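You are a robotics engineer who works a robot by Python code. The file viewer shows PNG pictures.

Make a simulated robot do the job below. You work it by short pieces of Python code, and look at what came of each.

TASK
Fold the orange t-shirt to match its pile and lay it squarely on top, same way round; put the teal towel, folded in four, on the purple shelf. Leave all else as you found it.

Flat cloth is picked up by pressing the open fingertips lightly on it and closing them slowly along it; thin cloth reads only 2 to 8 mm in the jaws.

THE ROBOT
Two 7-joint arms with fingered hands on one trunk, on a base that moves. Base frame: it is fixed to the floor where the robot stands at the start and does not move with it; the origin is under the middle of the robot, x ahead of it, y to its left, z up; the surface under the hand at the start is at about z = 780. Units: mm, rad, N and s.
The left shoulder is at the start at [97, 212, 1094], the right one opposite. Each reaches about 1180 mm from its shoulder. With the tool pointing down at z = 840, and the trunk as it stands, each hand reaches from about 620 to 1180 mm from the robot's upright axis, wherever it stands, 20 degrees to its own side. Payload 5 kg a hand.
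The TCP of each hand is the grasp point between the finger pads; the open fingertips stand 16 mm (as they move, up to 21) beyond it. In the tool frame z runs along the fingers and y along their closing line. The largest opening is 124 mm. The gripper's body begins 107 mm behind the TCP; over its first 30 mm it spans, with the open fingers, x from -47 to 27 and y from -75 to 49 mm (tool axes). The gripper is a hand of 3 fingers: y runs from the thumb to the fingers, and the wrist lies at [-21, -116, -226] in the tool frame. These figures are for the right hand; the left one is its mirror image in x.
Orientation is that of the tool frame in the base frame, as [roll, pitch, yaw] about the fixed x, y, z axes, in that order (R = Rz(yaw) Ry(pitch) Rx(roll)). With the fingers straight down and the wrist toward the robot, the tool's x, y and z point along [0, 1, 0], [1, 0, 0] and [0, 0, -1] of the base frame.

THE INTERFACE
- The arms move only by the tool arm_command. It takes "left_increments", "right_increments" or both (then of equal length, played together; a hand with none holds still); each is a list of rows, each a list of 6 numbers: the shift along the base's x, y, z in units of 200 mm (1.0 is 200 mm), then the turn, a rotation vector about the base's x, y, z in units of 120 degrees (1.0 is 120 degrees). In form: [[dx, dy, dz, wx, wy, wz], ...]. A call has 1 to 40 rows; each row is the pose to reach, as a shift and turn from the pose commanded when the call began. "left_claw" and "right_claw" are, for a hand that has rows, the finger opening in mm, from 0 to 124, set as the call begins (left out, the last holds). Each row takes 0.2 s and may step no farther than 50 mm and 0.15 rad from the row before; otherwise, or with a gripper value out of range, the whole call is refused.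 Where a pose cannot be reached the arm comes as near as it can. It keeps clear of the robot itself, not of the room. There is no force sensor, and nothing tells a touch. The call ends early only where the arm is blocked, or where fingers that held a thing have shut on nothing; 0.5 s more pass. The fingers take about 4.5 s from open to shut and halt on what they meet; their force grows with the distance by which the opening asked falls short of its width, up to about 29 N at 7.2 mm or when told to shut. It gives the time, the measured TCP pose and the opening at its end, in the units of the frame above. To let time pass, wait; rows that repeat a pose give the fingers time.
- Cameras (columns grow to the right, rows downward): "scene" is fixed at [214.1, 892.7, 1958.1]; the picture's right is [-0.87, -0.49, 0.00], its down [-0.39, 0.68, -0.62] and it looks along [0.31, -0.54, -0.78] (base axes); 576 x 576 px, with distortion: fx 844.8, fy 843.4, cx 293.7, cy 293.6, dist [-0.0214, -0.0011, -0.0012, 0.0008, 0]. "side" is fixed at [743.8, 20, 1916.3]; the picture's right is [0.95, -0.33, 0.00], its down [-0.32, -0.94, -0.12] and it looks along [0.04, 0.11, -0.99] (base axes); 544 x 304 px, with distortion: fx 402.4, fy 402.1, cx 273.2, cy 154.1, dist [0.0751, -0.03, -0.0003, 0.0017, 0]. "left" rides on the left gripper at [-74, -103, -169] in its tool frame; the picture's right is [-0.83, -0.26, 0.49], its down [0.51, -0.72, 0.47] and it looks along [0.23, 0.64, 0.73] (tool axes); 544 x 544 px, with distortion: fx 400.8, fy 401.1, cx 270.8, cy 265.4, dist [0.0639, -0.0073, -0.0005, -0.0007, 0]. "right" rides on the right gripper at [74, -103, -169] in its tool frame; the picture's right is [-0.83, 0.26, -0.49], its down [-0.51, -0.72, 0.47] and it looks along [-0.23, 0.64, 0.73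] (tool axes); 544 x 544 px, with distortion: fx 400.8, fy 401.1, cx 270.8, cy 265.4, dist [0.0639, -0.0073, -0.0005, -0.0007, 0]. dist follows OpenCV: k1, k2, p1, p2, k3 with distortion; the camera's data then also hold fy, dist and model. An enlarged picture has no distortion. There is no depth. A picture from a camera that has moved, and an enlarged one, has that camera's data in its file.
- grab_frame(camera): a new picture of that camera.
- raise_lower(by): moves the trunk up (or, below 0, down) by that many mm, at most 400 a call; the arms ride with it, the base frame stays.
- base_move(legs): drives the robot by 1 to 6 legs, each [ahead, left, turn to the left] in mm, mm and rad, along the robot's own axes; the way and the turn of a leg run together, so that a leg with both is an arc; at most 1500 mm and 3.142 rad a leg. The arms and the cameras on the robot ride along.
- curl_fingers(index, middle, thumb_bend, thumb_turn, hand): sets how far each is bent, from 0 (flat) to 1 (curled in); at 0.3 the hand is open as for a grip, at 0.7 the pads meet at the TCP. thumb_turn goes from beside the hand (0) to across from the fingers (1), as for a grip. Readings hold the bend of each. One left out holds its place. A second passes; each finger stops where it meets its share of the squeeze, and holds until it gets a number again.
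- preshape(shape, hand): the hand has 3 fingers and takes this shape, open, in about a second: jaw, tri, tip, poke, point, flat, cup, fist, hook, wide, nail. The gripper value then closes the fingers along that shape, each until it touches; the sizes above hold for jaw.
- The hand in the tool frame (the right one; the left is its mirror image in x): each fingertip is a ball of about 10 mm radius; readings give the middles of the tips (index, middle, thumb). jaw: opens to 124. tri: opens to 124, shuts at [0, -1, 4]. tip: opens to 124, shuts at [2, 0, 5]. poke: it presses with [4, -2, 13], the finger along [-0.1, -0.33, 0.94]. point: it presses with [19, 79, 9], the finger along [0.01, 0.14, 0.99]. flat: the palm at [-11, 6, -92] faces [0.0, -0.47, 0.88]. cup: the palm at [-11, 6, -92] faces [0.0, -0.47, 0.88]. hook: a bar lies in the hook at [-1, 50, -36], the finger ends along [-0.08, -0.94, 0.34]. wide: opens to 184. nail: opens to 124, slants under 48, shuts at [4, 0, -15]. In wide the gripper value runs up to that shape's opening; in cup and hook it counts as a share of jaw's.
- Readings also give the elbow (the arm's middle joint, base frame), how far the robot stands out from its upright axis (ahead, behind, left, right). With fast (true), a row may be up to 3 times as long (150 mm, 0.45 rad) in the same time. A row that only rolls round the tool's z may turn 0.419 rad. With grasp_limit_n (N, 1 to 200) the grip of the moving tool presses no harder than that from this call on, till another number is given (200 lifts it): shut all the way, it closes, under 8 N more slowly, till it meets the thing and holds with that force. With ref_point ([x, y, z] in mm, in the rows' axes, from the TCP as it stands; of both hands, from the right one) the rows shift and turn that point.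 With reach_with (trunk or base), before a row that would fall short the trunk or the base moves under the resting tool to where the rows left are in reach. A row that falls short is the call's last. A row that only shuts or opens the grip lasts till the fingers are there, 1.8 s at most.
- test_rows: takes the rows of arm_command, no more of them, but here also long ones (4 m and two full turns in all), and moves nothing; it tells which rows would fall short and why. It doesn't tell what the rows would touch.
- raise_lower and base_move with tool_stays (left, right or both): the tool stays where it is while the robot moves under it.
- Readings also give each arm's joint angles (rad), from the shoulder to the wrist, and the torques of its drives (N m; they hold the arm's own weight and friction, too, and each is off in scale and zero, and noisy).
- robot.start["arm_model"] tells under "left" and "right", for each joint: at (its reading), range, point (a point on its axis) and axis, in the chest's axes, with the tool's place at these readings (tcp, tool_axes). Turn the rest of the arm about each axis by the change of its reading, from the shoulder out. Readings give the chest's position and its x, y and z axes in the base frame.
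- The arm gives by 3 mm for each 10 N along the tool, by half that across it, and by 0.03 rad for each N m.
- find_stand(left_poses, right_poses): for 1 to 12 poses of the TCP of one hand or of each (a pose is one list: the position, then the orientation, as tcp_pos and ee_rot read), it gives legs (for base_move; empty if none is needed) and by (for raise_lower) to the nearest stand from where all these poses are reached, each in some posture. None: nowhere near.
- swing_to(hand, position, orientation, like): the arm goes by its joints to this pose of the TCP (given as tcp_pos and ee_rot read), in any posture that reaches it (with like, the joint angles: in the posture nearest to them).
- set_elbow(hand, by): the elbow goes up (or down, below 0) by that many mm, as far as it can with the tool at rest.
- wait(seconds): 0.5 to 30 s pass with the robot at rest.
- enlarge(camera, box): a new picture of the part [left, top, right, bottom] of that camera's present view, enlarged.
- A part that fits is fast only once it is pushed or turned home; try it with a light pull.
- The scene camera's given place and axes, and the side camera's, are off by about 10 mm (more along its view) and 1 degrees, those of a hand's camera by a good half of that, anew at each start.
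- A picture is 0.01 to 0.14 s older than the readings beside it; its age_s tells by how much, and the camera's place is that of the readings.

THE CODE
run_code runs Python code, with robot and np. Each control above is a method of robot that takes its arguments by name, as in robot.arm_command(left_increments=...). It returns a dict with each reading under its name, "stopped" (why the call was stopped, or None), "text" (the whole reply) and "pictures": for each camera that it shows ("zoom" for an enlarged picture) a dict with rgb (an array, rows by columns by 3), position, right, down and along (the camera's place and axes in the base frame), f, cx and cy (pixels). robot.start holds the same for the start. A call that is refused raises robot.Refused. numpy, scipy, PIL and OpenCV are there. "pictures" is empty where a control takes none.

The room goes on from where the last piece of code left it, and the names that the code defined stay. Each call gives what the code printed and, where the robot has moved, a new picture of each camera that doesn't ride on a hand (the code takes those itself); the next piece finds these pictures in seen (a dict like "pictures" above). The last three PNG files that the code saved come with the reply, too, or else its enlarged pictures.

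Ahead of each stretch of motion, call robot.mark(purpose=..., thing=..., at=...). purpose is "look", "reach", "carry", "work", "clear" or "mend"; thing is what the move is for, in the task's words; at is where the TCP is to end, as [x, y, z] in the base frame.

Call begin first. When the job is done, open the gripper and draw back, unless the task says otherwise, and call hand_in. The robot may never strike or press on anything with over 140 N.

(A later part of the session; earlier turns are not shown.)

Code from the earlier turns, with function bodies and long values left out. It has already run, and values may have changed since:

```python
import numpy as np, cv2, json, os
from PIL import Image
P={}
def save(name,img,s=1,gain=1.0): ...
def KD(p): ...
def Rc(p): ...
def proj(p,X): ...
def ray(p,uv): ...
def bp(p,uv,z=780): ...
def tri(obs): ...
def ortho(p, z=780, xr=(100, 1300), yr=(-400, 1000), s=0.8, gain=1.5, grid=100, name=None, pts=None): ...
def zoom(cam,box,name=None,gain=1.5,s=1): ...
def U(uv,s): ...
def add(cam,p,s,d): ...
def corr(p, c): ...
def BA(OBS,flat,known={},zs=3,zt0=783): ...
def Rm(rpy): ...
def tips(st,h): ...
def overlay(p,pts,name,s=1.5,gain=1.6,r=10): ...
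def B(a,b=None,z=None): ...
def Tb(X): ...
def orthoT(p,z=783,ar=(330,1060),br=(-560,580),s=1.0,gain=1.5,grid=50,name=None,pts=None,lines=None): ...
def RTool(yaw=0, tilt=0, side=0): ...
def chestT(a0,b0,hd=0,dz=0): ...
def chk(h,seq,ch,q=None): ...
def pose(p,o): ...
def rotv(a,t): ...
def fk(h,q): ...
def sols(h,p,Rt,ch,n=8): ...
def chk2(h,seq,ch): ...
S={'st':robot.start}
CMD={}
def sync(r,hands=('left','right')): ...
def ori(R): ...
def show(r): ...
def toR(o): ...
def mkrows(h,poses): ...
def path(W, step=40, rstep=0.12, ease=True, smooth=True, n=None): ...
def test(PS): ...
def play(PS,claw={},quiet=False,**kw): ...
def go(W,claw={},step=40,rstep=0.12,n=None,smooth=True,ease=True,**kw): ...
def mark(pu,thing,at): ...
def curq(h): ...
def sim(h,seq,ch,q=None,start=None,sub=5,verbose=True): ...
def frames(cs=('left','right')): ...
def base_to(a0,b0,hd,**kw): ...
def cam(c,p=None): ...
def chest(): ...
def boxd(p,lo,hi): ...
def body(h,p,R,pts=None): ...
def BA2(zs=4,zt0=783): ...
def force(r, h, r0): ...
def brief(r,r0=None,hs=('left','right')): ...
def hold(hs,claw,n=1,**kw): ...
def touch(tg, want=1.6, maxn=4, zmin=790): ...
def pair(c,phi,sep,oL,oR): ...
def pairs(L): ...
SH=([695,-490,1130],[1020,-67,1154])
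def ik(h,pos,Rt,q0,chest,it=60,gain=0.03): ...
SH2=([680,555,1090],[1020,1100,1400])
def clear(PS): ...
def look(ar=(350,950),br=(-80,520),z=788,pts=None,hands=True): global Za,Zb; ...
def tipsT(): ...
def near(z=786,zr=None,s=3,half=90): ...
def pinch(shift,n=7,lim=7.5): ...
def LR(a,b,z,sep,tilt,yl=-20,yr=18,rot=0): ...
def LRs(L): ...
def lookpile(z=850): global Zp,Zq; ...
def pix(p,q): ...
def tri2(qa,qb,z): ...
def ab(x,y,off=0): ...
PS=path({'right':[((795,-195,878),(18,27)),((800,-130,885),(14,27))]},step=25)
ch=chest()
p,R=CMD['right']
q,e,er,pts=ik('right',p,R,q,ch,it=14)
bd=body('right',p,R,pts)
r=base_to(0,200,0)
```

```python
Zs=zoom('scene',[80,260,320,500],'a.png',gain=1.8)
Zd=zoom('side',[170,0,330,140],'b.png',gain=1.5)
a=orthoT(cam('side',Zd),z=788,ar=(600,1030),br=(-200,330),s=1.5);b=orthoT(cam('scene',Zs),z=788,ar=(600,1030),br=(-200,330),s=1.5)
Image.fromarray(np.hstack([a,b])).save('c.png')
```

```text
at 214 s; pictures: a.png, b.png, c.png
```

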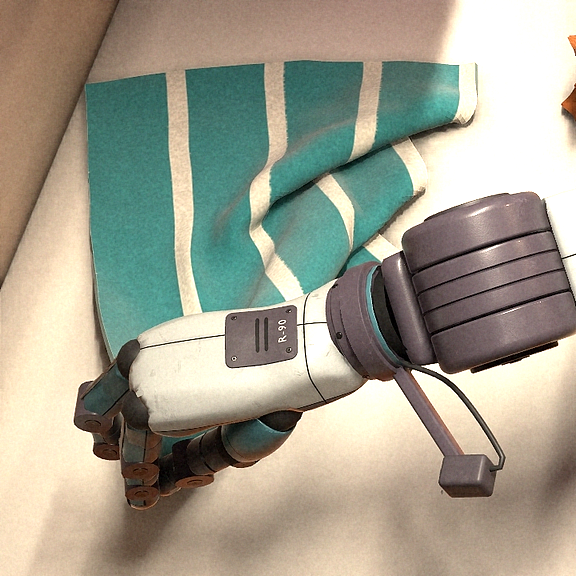

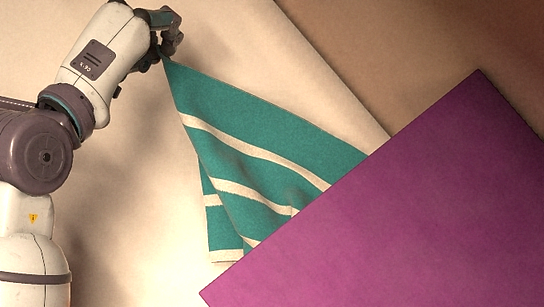

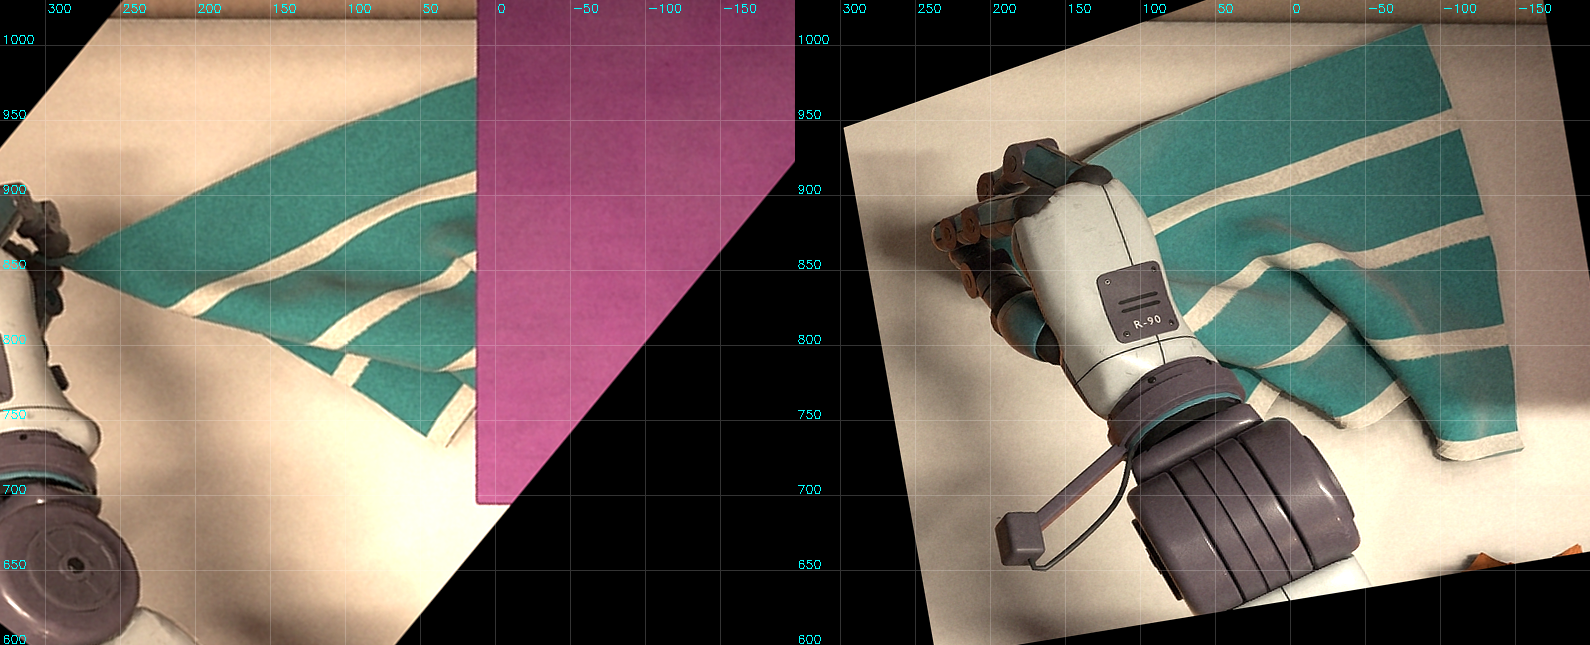

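```python
W={'right':[((832,350,865),(22,27)),((820,445,808),(30,26))],'left':[((520,460,915),(-10,8)),((505,500,925),(-10,8))]}
PS=path(W,step=32)
clear(PS)
print(robot.test_rows(right_increments=mkrows('right',PS['right']),left_increments=mkrows('left',PS['left']))['text'][:200])
Image.fromarray(cv2.resize(np.clip(P['side']['rgb']*1.5,0,255).astype(np.uint8),None,fx=2,fy=2,interpolation=cv2.INTER_CUBIC)).save('a.png')
print(SH2)
```

```text
left rows 9 ikerr 0 margin 0.14 shelf 484 @ 0 shelf2 146 wall 436 elb [  -6.  754. 1006.]
right rows 9 ikerr 0 margin 0.39 shelf 188 @ 0 shelf2 177 wall 152 elb [334.  20. 967.]
arms apart 95 @ 5
every row is in reach
left fingertips at the last pose, as now bent (base frame): [[325.0, 640.0, 923.0], [320.0, 663.0, 923.0], [281.0, 640.0, 919.0]]
right fingertips at the last pose, as now bent (
([680, 555, 1090], [1020, 1100, 1400])
at 214 s; pictures: scene, side, a.png
```

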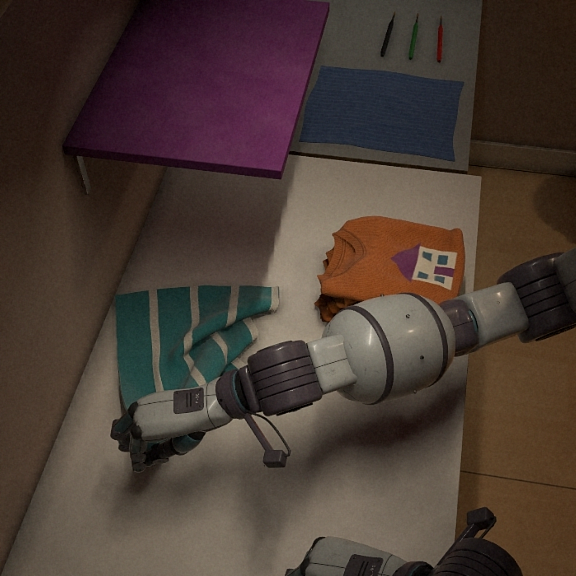

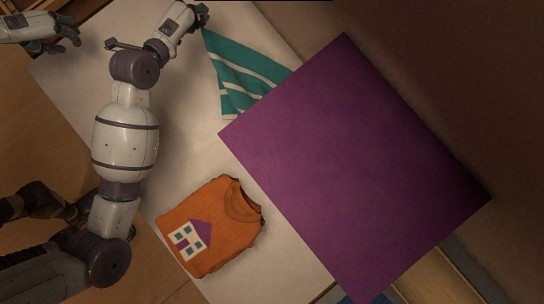

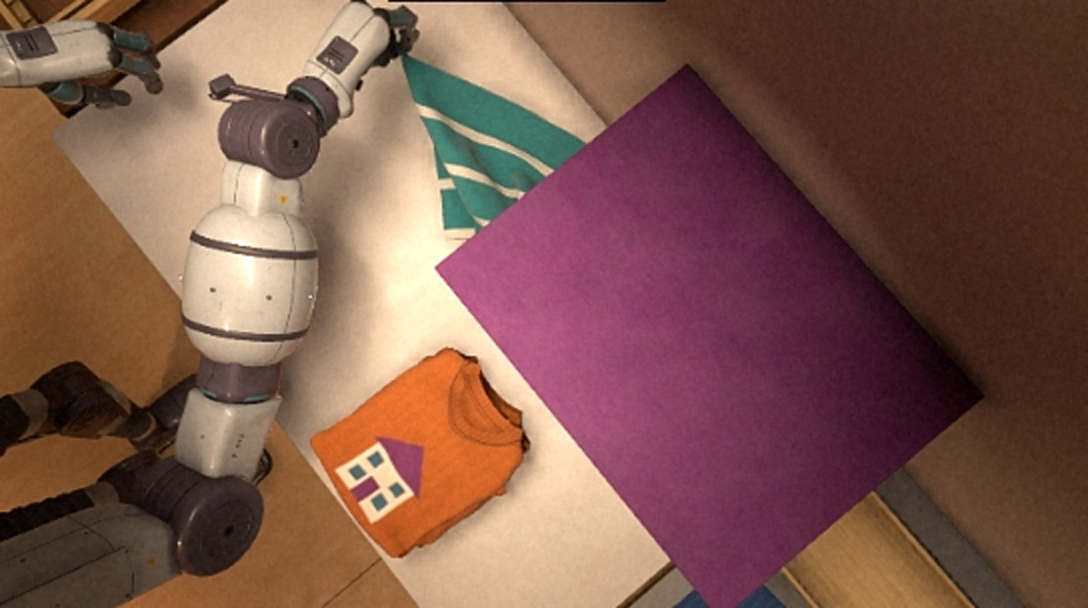

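```python
for yw in (35,45,55):
    PS=path({'right':[((832,350,865),(14+(yw-14)*.7,26)),((820,440,808),(yw,24))]},step=32)
    clear(PS)
print(robot.test_rows(right_increments=mkrows('right',PS['right']))['text'][:200])
```

```text
right rows 8 ikerr 0 margin 0.43 shelf 185 @ 0 shelf2 180 wall 152 elb [352.   1. 981.]
arms apart 41 @ 6
right rows 9 ikerr 0 margin 0.5 shelf 172 @ 3 shelf2 183 wall 152 elb [ 386.  -28. 1014.]
arms apart 55 @ 8
right rows 10 ikerr 0 margin 0.54 shelf 139 @ 5 shelf2 185 wall 152 elb [ 422.  -44. 1059.]
arms apart 77 @ 9
every row is in reach
right fingertips at the last pose, as now bent (base frame): [[612.0, 704.0, 805.0], [637.0, 702.0, 808.0], [619.0, 690.0, 802.0]]
at 214 s; pictures: scene, side
```

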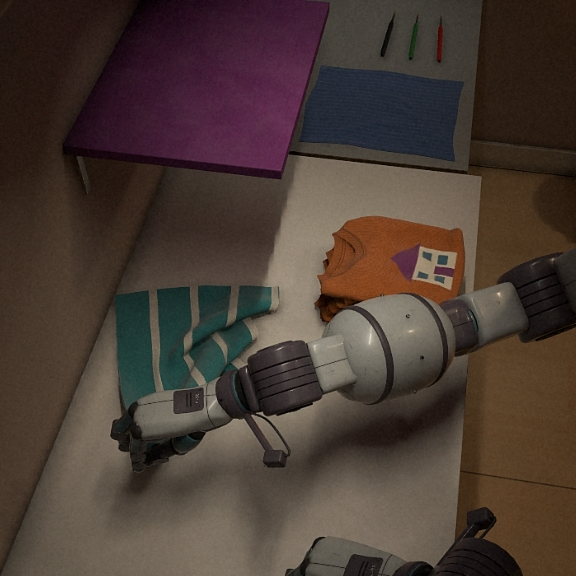

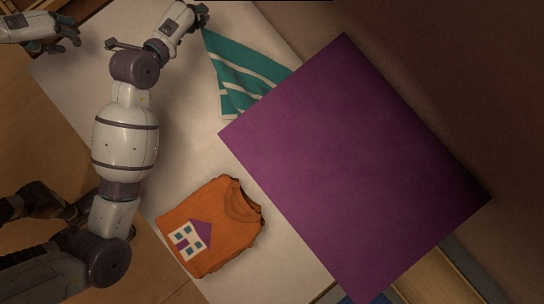

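```python
PS=path({'right':[((832,350,865),(33,26)),((820,440,810),(42,24))]},step=30)
mark('carry','teal towel',(820,440,810))
r=play(PS)
def lookT(ar=(420,1030),br=(-100,520),z=787,pts=None,s=1.3,lines=None):
    global Zs,Zd
    frames(('left','right','scene','side'))
    Zs=zoom('scene',[30,240,460,576],None)
    Zd=zoom('side',[70,0,310,180],None)
    a=orthoT(cam('side',Zd),z=z,ar=ar,br=br,s=s,pts=pts,lines=lines);b=orthoT(cam('scene',Zs),z=z,ar=ar,br=br,s=s,pts=pts,lines=lines)
    Image.fromarray(np.hstack([a,b])).save('c.png')
    Image.fromarray(np.hstack([np.clip(P[h]['rgb']*1.5,0,255).astype(np.uint8) for h in('left','right')])).save('a.png')
lookT()
```

```text
l tcp [540.4 412.5 899.8] ori [-9.7  7.9 -0.1] w 20.7 elb [ 56. 685. 945.] q [ 0.24  0.62 -0.24  2.32  0.33 -1.3   0.44] tq [19.  14.9 12.2 13.3 -1.   1.1  0.8]
r tcp [820.3 441.  809.6] ori [42.  23.9 -0.1] w 0.0 elb [ 374.  -19. 1001.] q [ 1.02  0.08 -1.01  1.15  0.47 -0.51  0.21] tq [58.3 -9.3 11.4  8.2  0.1  2.2  0.2]
at 217 s; pictures: scene, side, c.png, a.png
```

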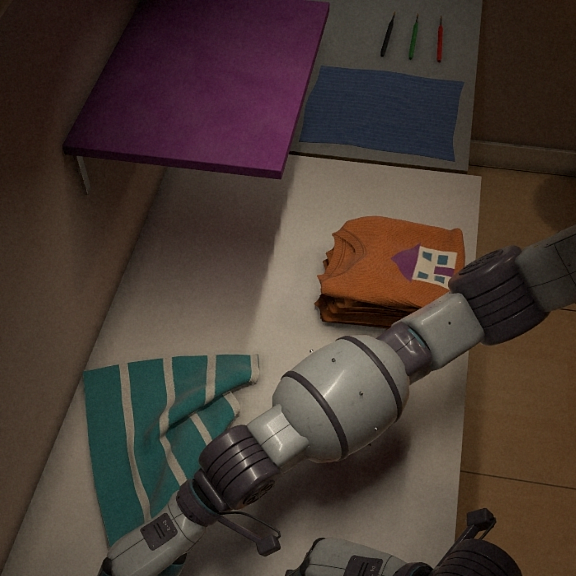

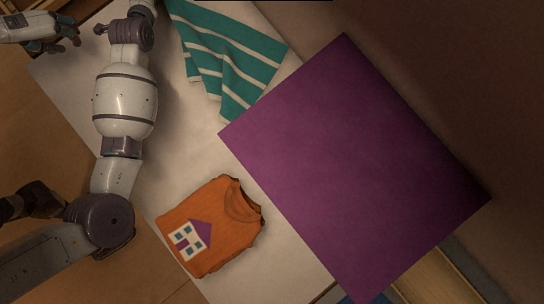

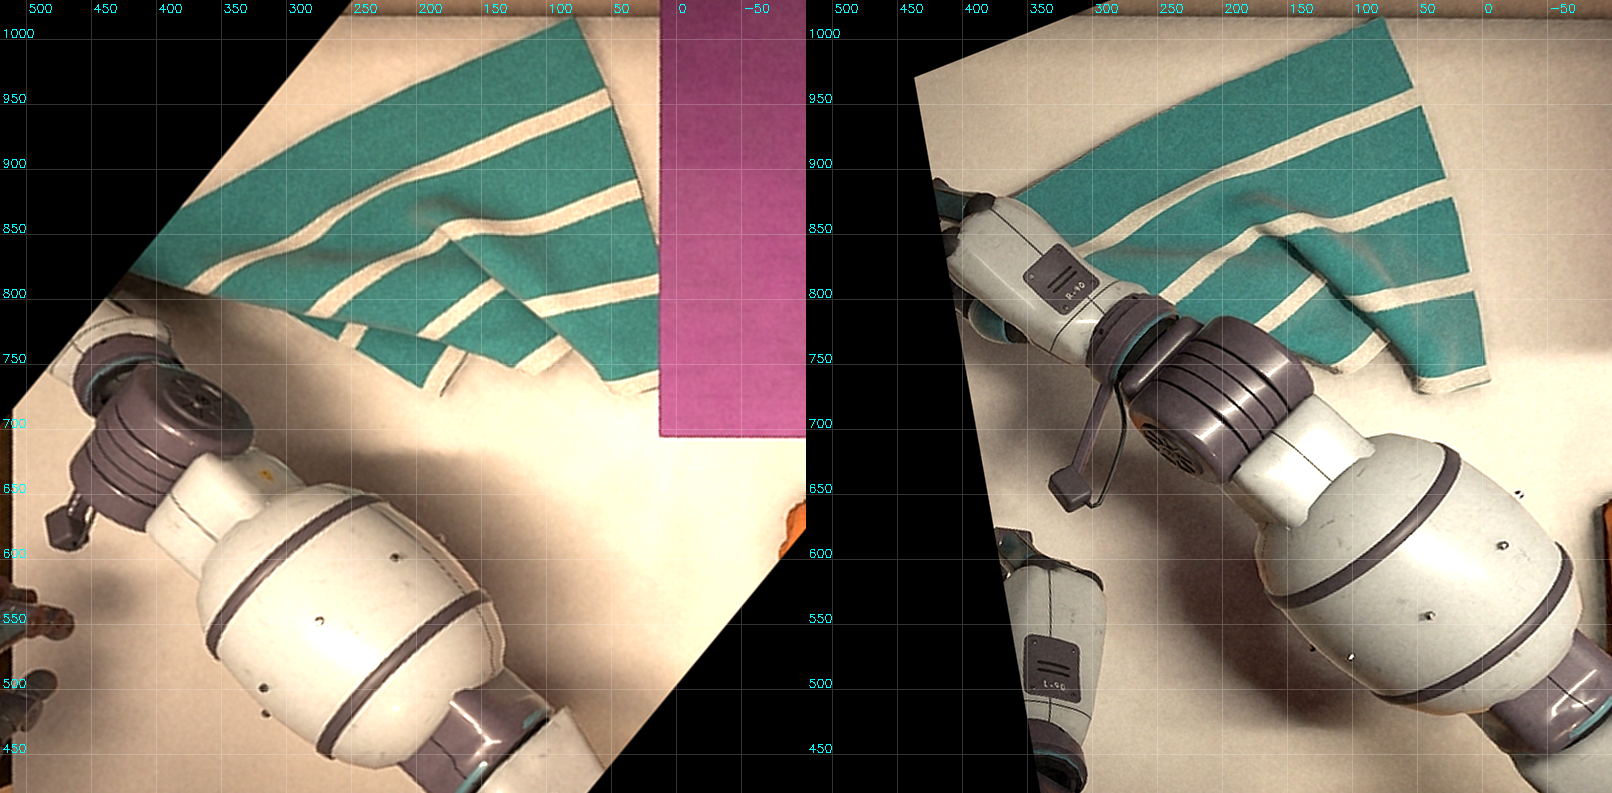

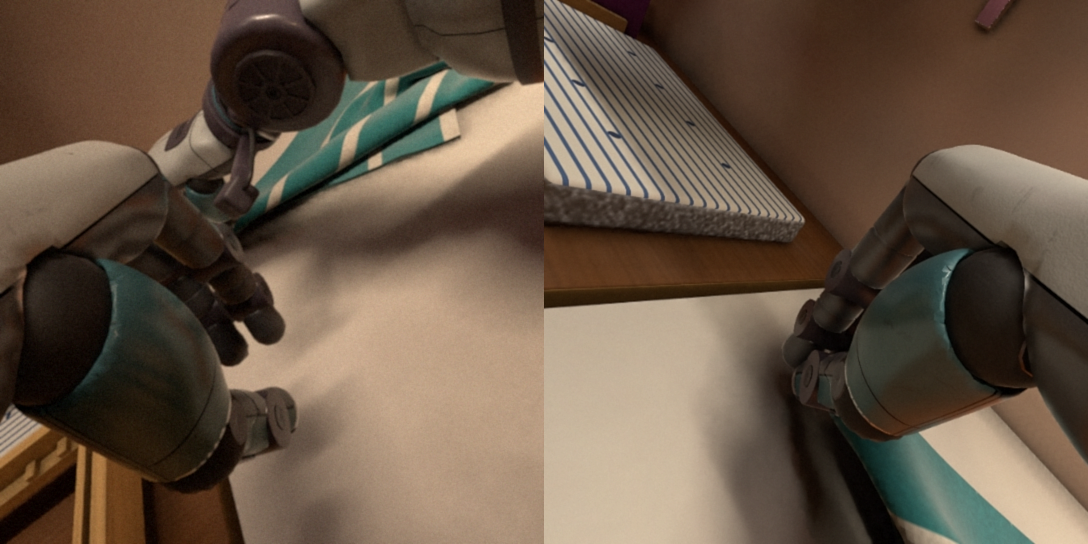

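```python
print(robot.grab_frame(camera='side')['text'][:60], CMD['right'][0])
W={'right':[((822,444,850),(42,24)),((780,260,900),(34,18)),((748,10,850),(30,10))],
   'left':[((540,412,900),(-9.7,7.9)),((590,370,900),(-3,8)),((730,188,845),(8,8))]}
PS=path(W,step=[22,44,44])
clear(PS)
print(robot.test_rows(right_increments=mkrows('right',PS['right']),left_increments=mkrows('left',PS['left']))['text'][:200])
```

```text
taken [820. 440. 810.]
left rows 16 ikerr 0 margin 0.19 shelf 197 @ 15 shelf2 160 wall 247 elb [242. 433. 907.]
right rows 16 ikerr 0 margin 0.48 shelf 21 @ 13 shelf2 147 wall 163 elb [ 257. -330. 1059.]
arms apart 34 @ 15
every row is in reach
left fingertips at the last pose, as now bent (base frame): [[644.0, 431.0, 843.0], [632.0, 452.0, 843.0], [602.0, 418.0, 839.0]]
right fingertips at the last pose, as now bent (
at 217 s; pictures: scene, side
```

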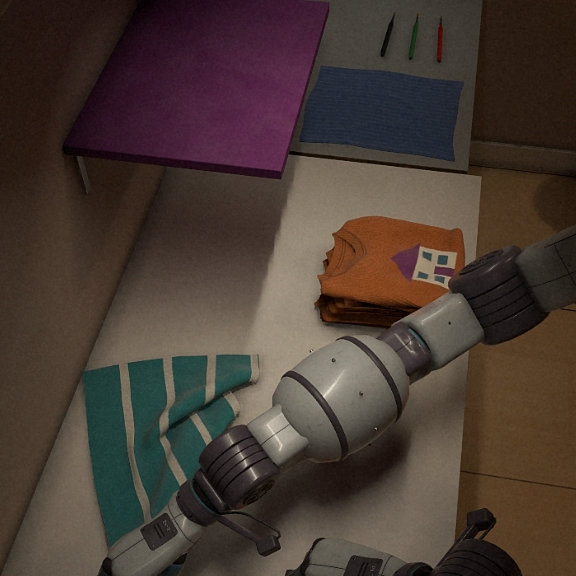

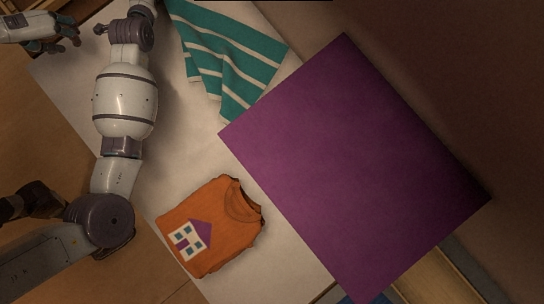

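```python
W={'right':[((822,444,845),(42,24)),((775,240,865),(30,18)),((745,12,828),(24,8))],
   'left':[((540,412,900),(-9.7,7.9)),((590,370,895),(-6,7)),((732,190,828),(0,5))]}
PS=path(W,step=[22,44,44])
clear(PS)
print(robot.test_rows(right_increments=mkrows('right',PS['right']),left_increments=mkrows('left',PS['left']))['text'][:200])
for p,R in PS['right']: print(p.round(0),end='')
```

```text
left rows 16 ikerr 0 margin 0.19 shelf 218 @ 15 shelf2 160 wall 238 elb [250. 454. 913.]
right rows 16 ikerr 0 margin 0.48 shelf 44 @ 14 shelf2 151 wall 163 elb [ 252. -313. 1037.]
arms apart 33 @ 15
every row is in reach
left fingertips at the last pose, as now bent (base frame): [[645.0, 431.0, 825.0], [636.0, 453.0, 824.0], [602.0, 424.0, 823.0]]
right fingertips at the last pose, as now bent (
[821. 442. 819.][822. 444. 835.][822. 443. 847.][818. 427. 852.][810. 395. 857.][799. 352. 861.][788. 306. 863.][779. 262. 865.][773. 225. 865.][767. 191. 863.][762. 156. 860.][757. 122. 854.][752.  87. 848.][749.  53. 840.][746.  26. 832.][745.  12. 828.]
at 217 s; pictures: scene, side
```

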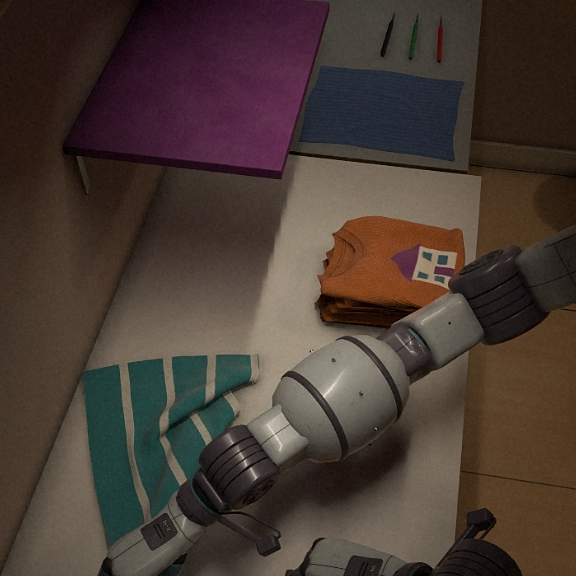

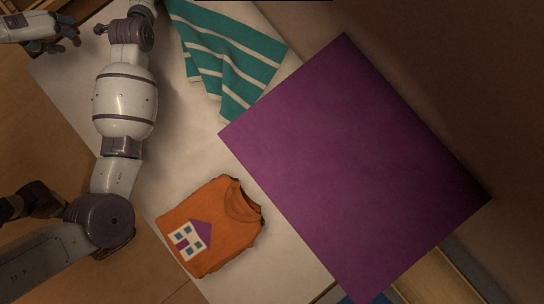

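```python
mark('clear','teal towel',(822,444,845))
r=hold(['right'],{'right':27})
W={'right':[((822,444,848),(42,24)),((765,230,870),(30,18)),((738,8,834),(24,8))],
   'left':[((540,412,900),(-9.7,7.9)),((590,370,895),(-6,7)),((728,192,830),(0,5))]}
PS=path(W,step=[22,44,44])
mark('reach','teal towel',(738,8,834))
r=play(PS,{'left':27})
lookT();near(z=786)
```

```text
l tcp [728.2 192.6 830.2] ori [0.  5.1 0. ] w 25.8 elb [266. 489. 927.] q [ 0.72  0.21 -0.68  1.7  -0.02 -1.35  0.7 ] tq [36.1 -4.5 11.1 15.5 -1.4  1.   0.7]
r tcp [738.    8.6 833.8] ori [24.2  8.1  0. ] w 24.1 elb [ 246. -318. 1038.] q [ 0.82  0.75 -0.78  1.72  0.68 -0.87  0.31] tq [44.1 10.7 14.4  5.6 -0.   1.9  0.2]
at 222 s; pictures: scene, side, c.png, a.png, b.png
```

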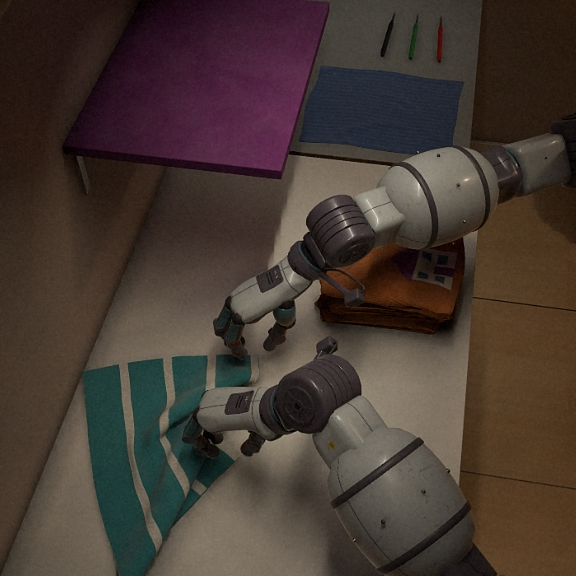

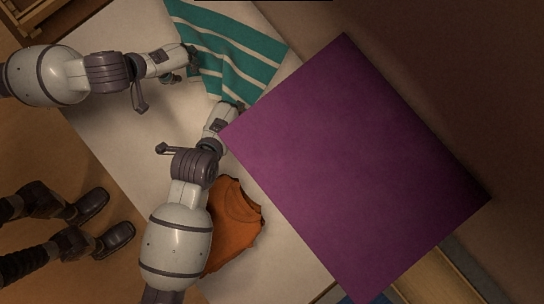

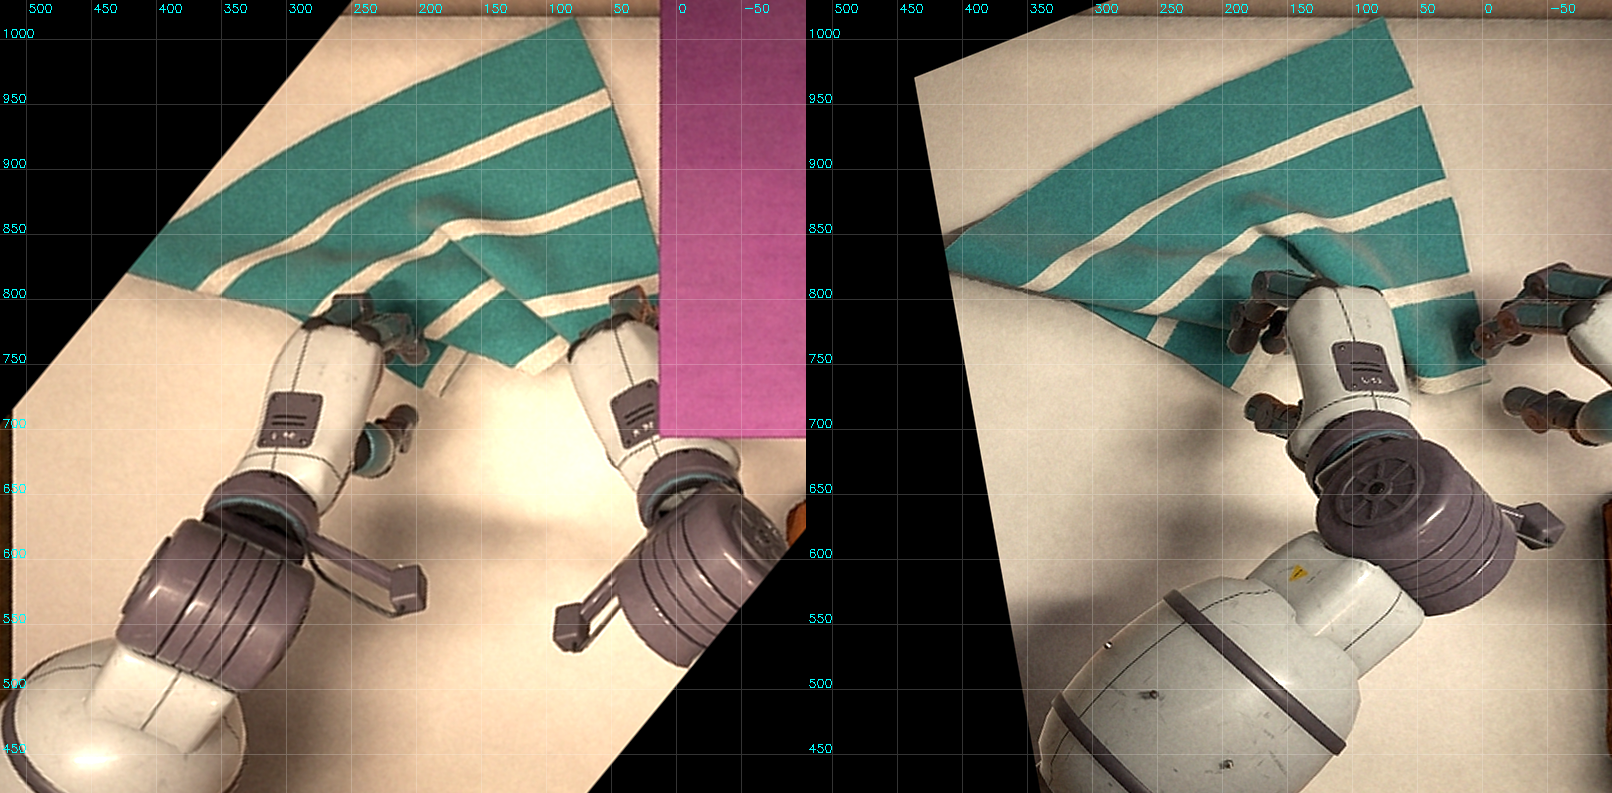

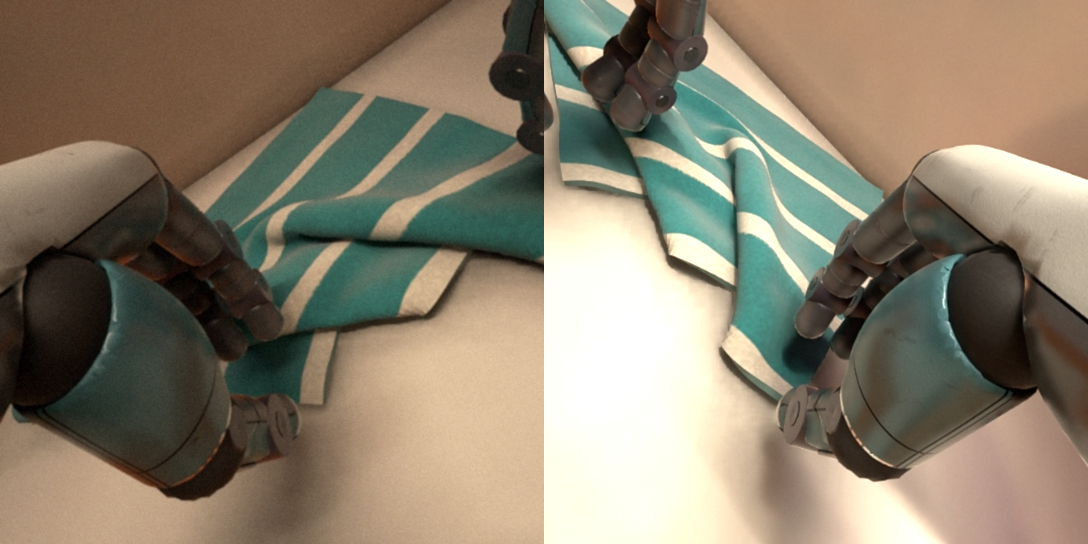

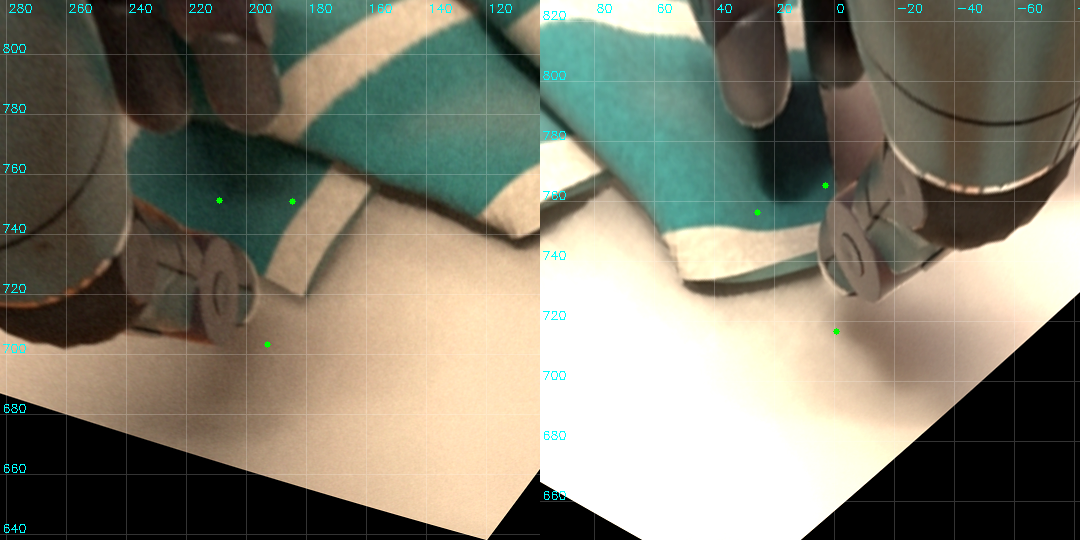

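```python
mark('reach','teal towel',(743,13,800))
go({'left':[((732,191,803),(0,2))],'right':[((743,13,811),(24,3))]},step=14,quiet=True)
r=touch({'left':((732,191,793),(0,2)),'right':((743,13,801),(24,3))},want=1.5,zmin=786)
brief(r)
near(z=786)
Image.fromarray(np.hstack([np.clip(P[h]['rgb']*1.5,0,255).astype(np.uint8) for h in('left','right')])).save('a.png')
```

```text
{'left': (np.float64(793.0), np.float64(794.7)), 'right': (np.float64(801.0), np.float64(801.7))}
{'left': (np.float64(793.0), np.float64(794.7)), 'right': (np.float64(800.2), np.float64(801.6))}
l cmd [732. 191. 793.] tcp [732.7 192.4 794.7] w 28.6 tips [[-7.9, 22.4, 4.8], [15.8, 23.2, 5.1], [0.4, -25.3, 3.6]] bend [0.62, 0.62, 0.61, 1.0] F 
r cmd [743.   13.  800.2] tcp [743.   14.1 801.6] w 26.2 tips [[8.0, 23.1, 5.5], [-15.1, 23.6, 5.5], [-0.1, -24.7, 3.7]] bend [0.61, 0.61, 0.62, 1.0] F
at 224 s; pictures: scene, side, b.png, a.png
```

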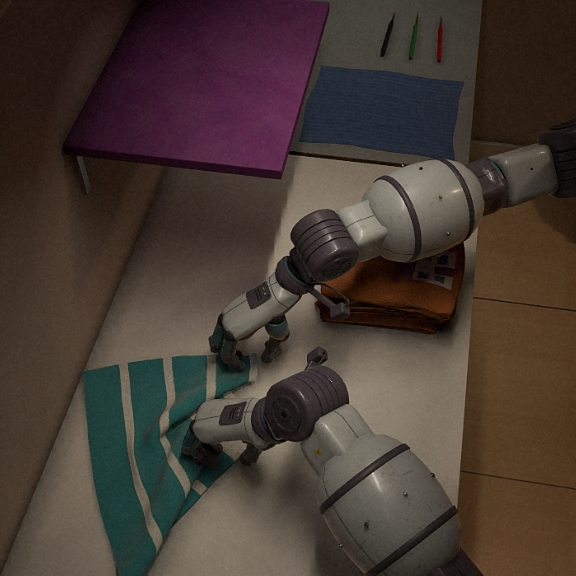

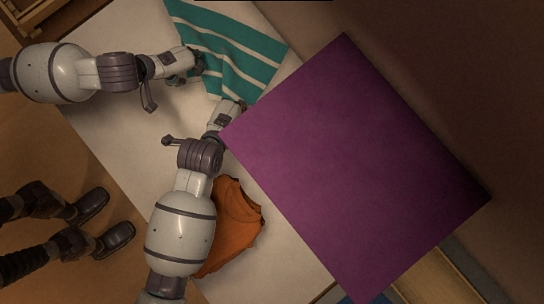

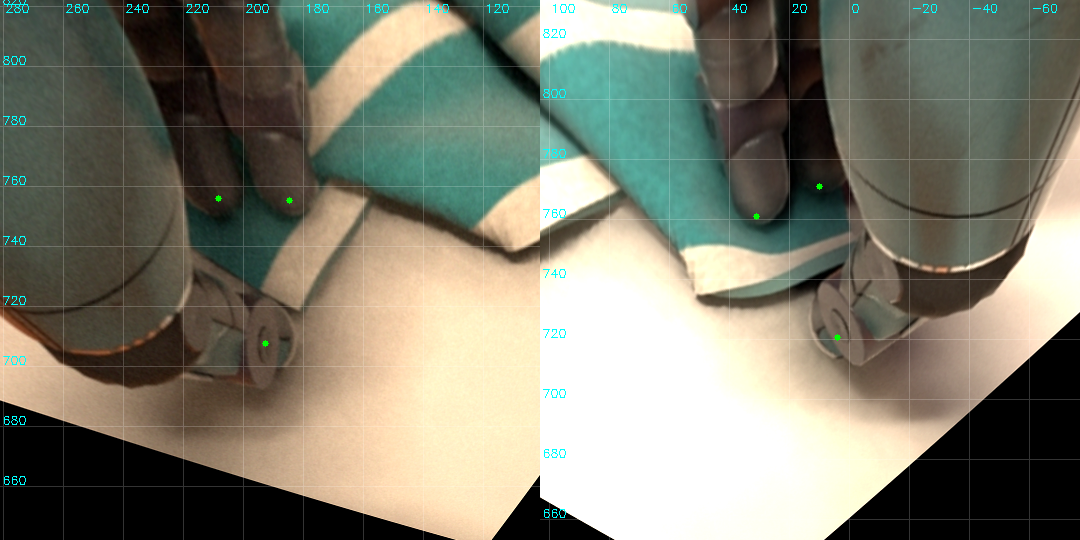

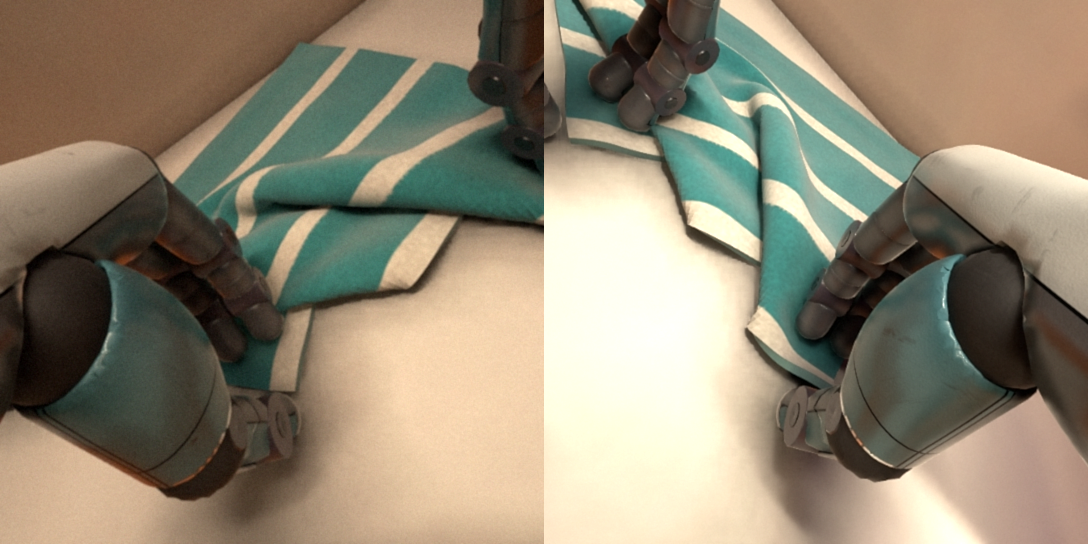

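```python
mark('work','teal towel',(750,16,800))
r=pinch({'left':(8,0,0),'right':(7,3,0)},n=7)
brief(r)
r=hold(['left','right'],{},n=2)
brief(r)
frames();zl=zoom('left',[170,250,370,450],None);zr=zoom('right',[170,250,370,450],None)
Image.fromarray(np.hstack([np.clip(z['rgb']*1.7,0,255).astype(np.uint8) for z in(zl,zr)])).save('a.png')
```

```text
l cmd [740. 191. 793.] tcp [740.5 192.1 795.7] w 0.0 tips [[-8.8, 4.9, 4.9], [16.6, 4.3, 5.6], [1.0, -7.4, 3.4]] bend [0.7, 0.71, 0.7, 1.0] F 
r cmd [750.   16.  800.2] tcp [749.9  16.2 802.3] w 0.0 tips [[8.6, 2.6, 5.0], [-14.9, 5.3, 4.6], [-1.5, -11.8, 5.5]] bend [0.7, 0.71, 0.7, 1.0] F 
l cmd [740. 191. 793.] tcp [740.7 191.7 795.3] w 0.0 tips [[-8.8, 4.9, 4.9], [16.5, 3.5, 4.7], [2.0, -5.1, 2.7]] bend [0.7, 0.71, 0.7, 1.0] F 
r cmd [750.   16.  800.2] tcp [750.   16.4 802.4] w 0.0 tips [[8.6, 2.6, 5.0], [-14.9, 5.3, 4.6], [-1.5, -11.8, 5.5]] bend [0.7, 0.71, 0.7, 1.0] F
at 227 s; pictures: scene, side, a.png
```

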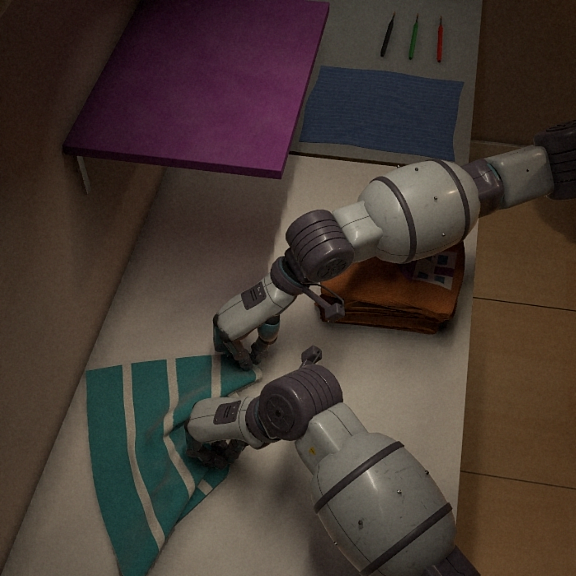

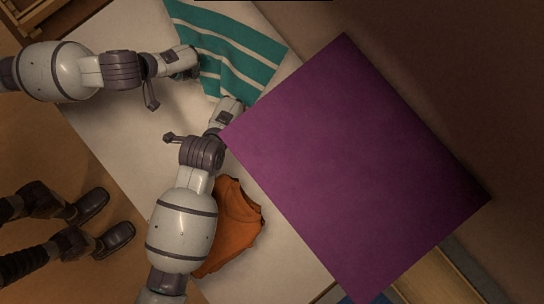

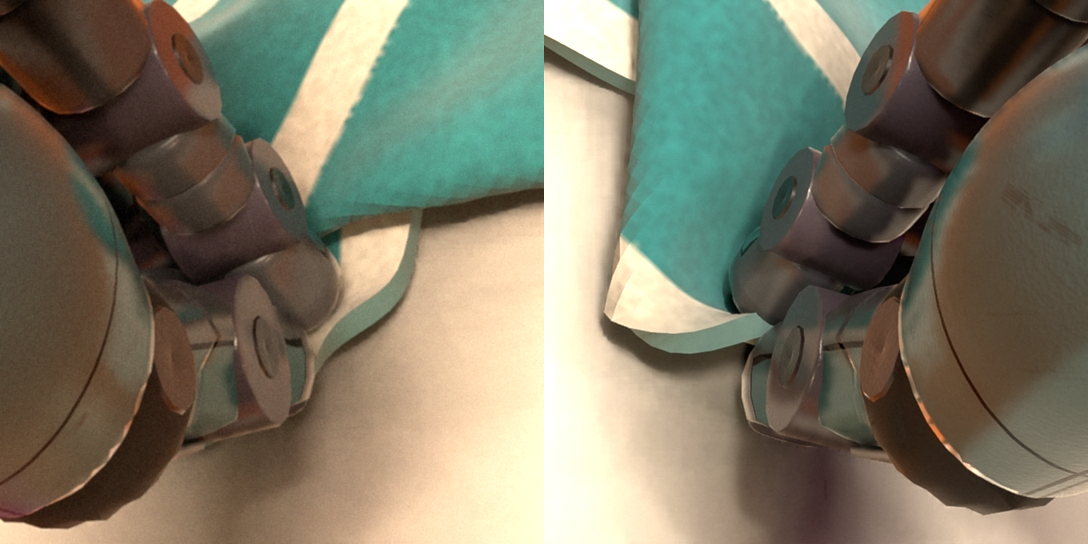

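```python
mark('work','teal towel',(735,18,830))
r=go({'left':[((738,193,808),(0,3)),((725,215,825),(-3,5))],'right':[((748,16,815),(24,4)),((735,18,830),(22,6))]},step=12,quiet=True)
brief(r)
frames(('left','right','scene'));zl=zoom('left',[130,220,430,520],None);zr=zoom('right',[0,0,400,400],None)
Image.fromarray(np.hstack([np.clip(z['rgb']*1.7,0,255).astype(np.uint8) for z in(zl,zr)])).save('a.png')
zoom('scene',[150,330,310,490],'b.png',gain=2)
```

```text
l cmd [725. 215. 825.] tcp [725.3 215.6 824.8] w 0.0 tips [[-8.2, 3.2, 5.4], [16.2, 5.1, 5.2], [2.1, -10.1, 4.3]] bend [0.69, 0.71, 0.7, 1.0] F 
r cmd [735.  18. 830.] tcp [735.4  18.5 830.1] w 0.0 tips [[8.6, 2.6, 5.0], [-14.9, 5.3, 4.6], [-1.5, -12.1, 5.2]] bend [0.7, 0.71, 0.7, 1.0] F
at 229 s; pictures: scene, side, a.png, b.png
```

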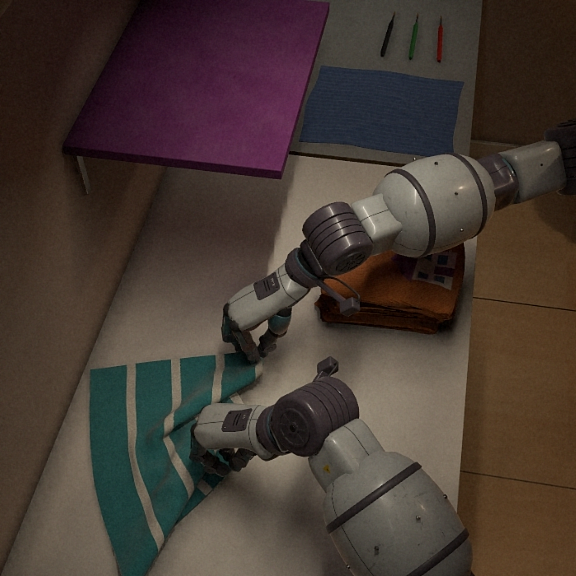

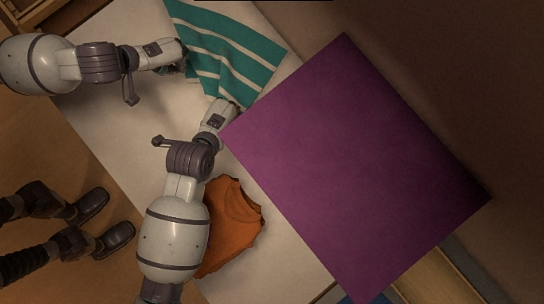

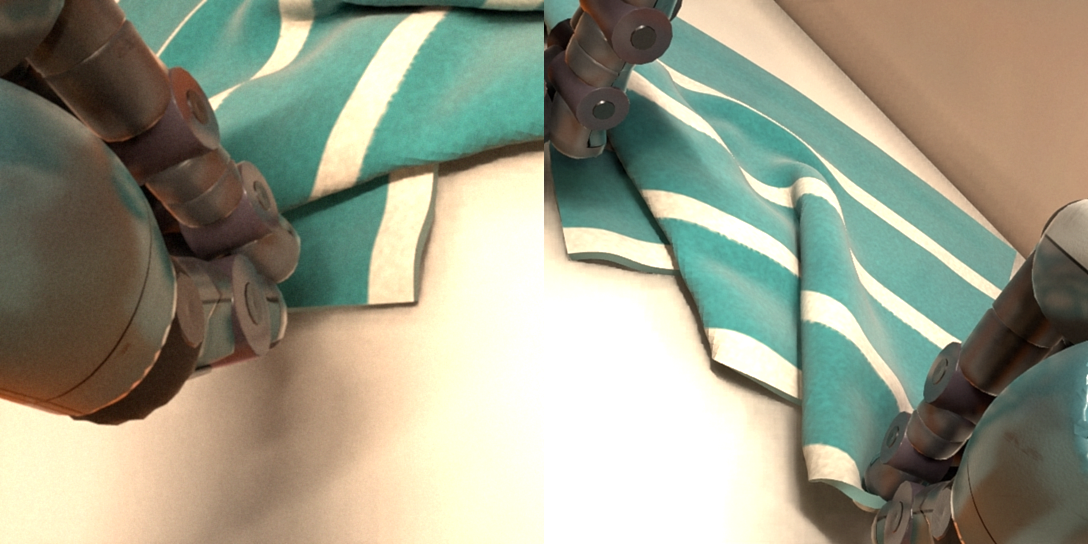

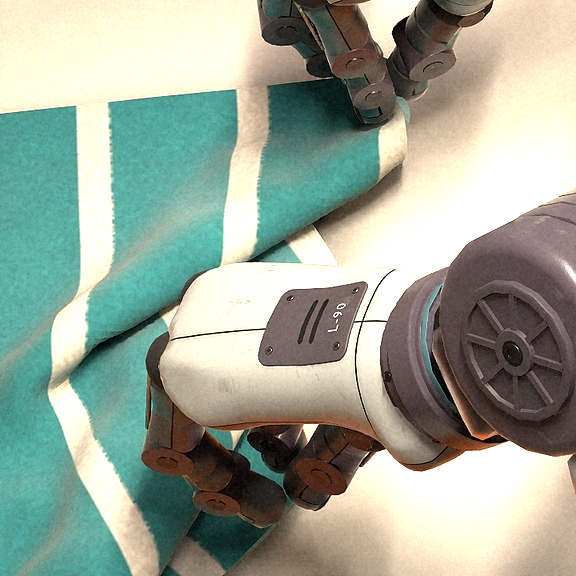

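```python
near(z=786)
print(Tb(tips(S['st'],'left')))
```

```text
[[728.508 207.21  819.71 ]
 [731.567 231.49  820.023]
 [715.679 218.146 819.648]]
at 231 s; pictures: b.png
```

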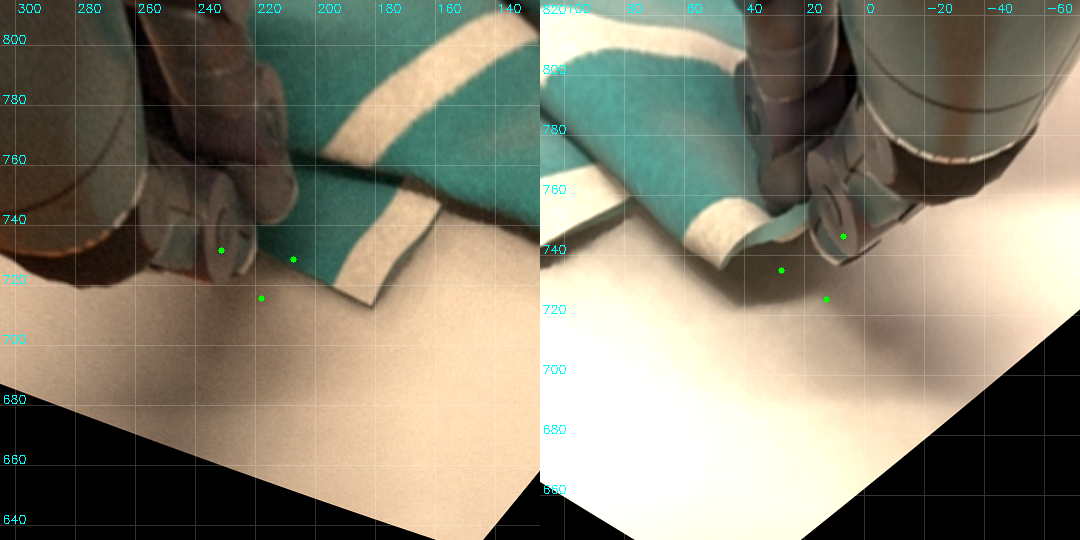

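```python
def tipto(tip,ori,off): 
    return (np.array(tip,float)-RTool(*ori)@np.array(off,float),ori)
offM=(16,33,5)
o0=(-2,-2,-8)
w0=tipto((740,188,806),o0,offM);w1=tipto((740,188,787.5),o0,offM)
PS=path({'left':[w0,w1]},step=[16,8]);clear(PS)
save_=dict(CMD);CMD['left']=(w1[0],RTool(*o0))
Wd={'left':[tipto((665,265,787.5),(-6,-2,-8),offM),tipto((545,372,787.5),(-10,-2,-8),offM)],'right':[((665,14,820),(20,5)),((525,6,812),(16,2))]}
clear(path(Wd,step=25))
CMD.update(save_)
print(w0,w1,Wd)
```

```text
left rows 7 ikerr 0 margin 0.64 shelf 225 @ 2 shelf2 225 wall 246 elb [264. 504. 928.]
arms apart 29 @ 2
left rows 14 ikerr 0 margin 0.35 shelf 242 @ 0 shelf2 207 wall 254 elb [ 79. 721. 975.]
right rows 14 ikerr 0 margin 0.33 shelf 49 @ 0 shelf2 503 wall 237 elb [ 116. -378. 1041.]
arms apart 39 @ 0
(array([706.691, 174.165, 814.316]), (-2, -2, -8)) (array([706.691, 174.165, 795.816]), (-2, -2, -8)) {'left': [(array([630.808, 253.523, 795.816]), (-6, -2, -8)), (array([510.09 , 362.936, 795.816]), (-10, -2, -8))], 'right': [((665, 14, 820), (20, 5)), ((525, 6, 812), (16, 2))]}
at 231 s; pictures: none, as the robot has not moved
```

```python
mark('mend','teal towel',w1[0])
r=go({'left':[((716,195,822),(-2,1,-4)),w0]},{'left':46},n=7,quiet=True)
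r=touch({'left':w1},want=2.2,zmin=786)
brief(r,hs=('left',));print(Tb(tips(r,'left')))
near(z=786)
```

```text
{'left': (np.float64(795.8), np.float64(798.3))}
l cmd [706.7 174.2 795.8] tcp [707.9 174.8 798.3] w 45.6 tips [[-9.0, 31.9, 4.4], [16.3, 31.4, 4.4], [0.5, -33.6, 3.1]] bend [0.55, 0.56, 0.55, 1.0] F 
[[739.258 163.994 794.184]
 [739.651 189.058 790.719]
 [674.225 176.19  796.213]]
at 234 s; pictures: scene, side, b.png
```

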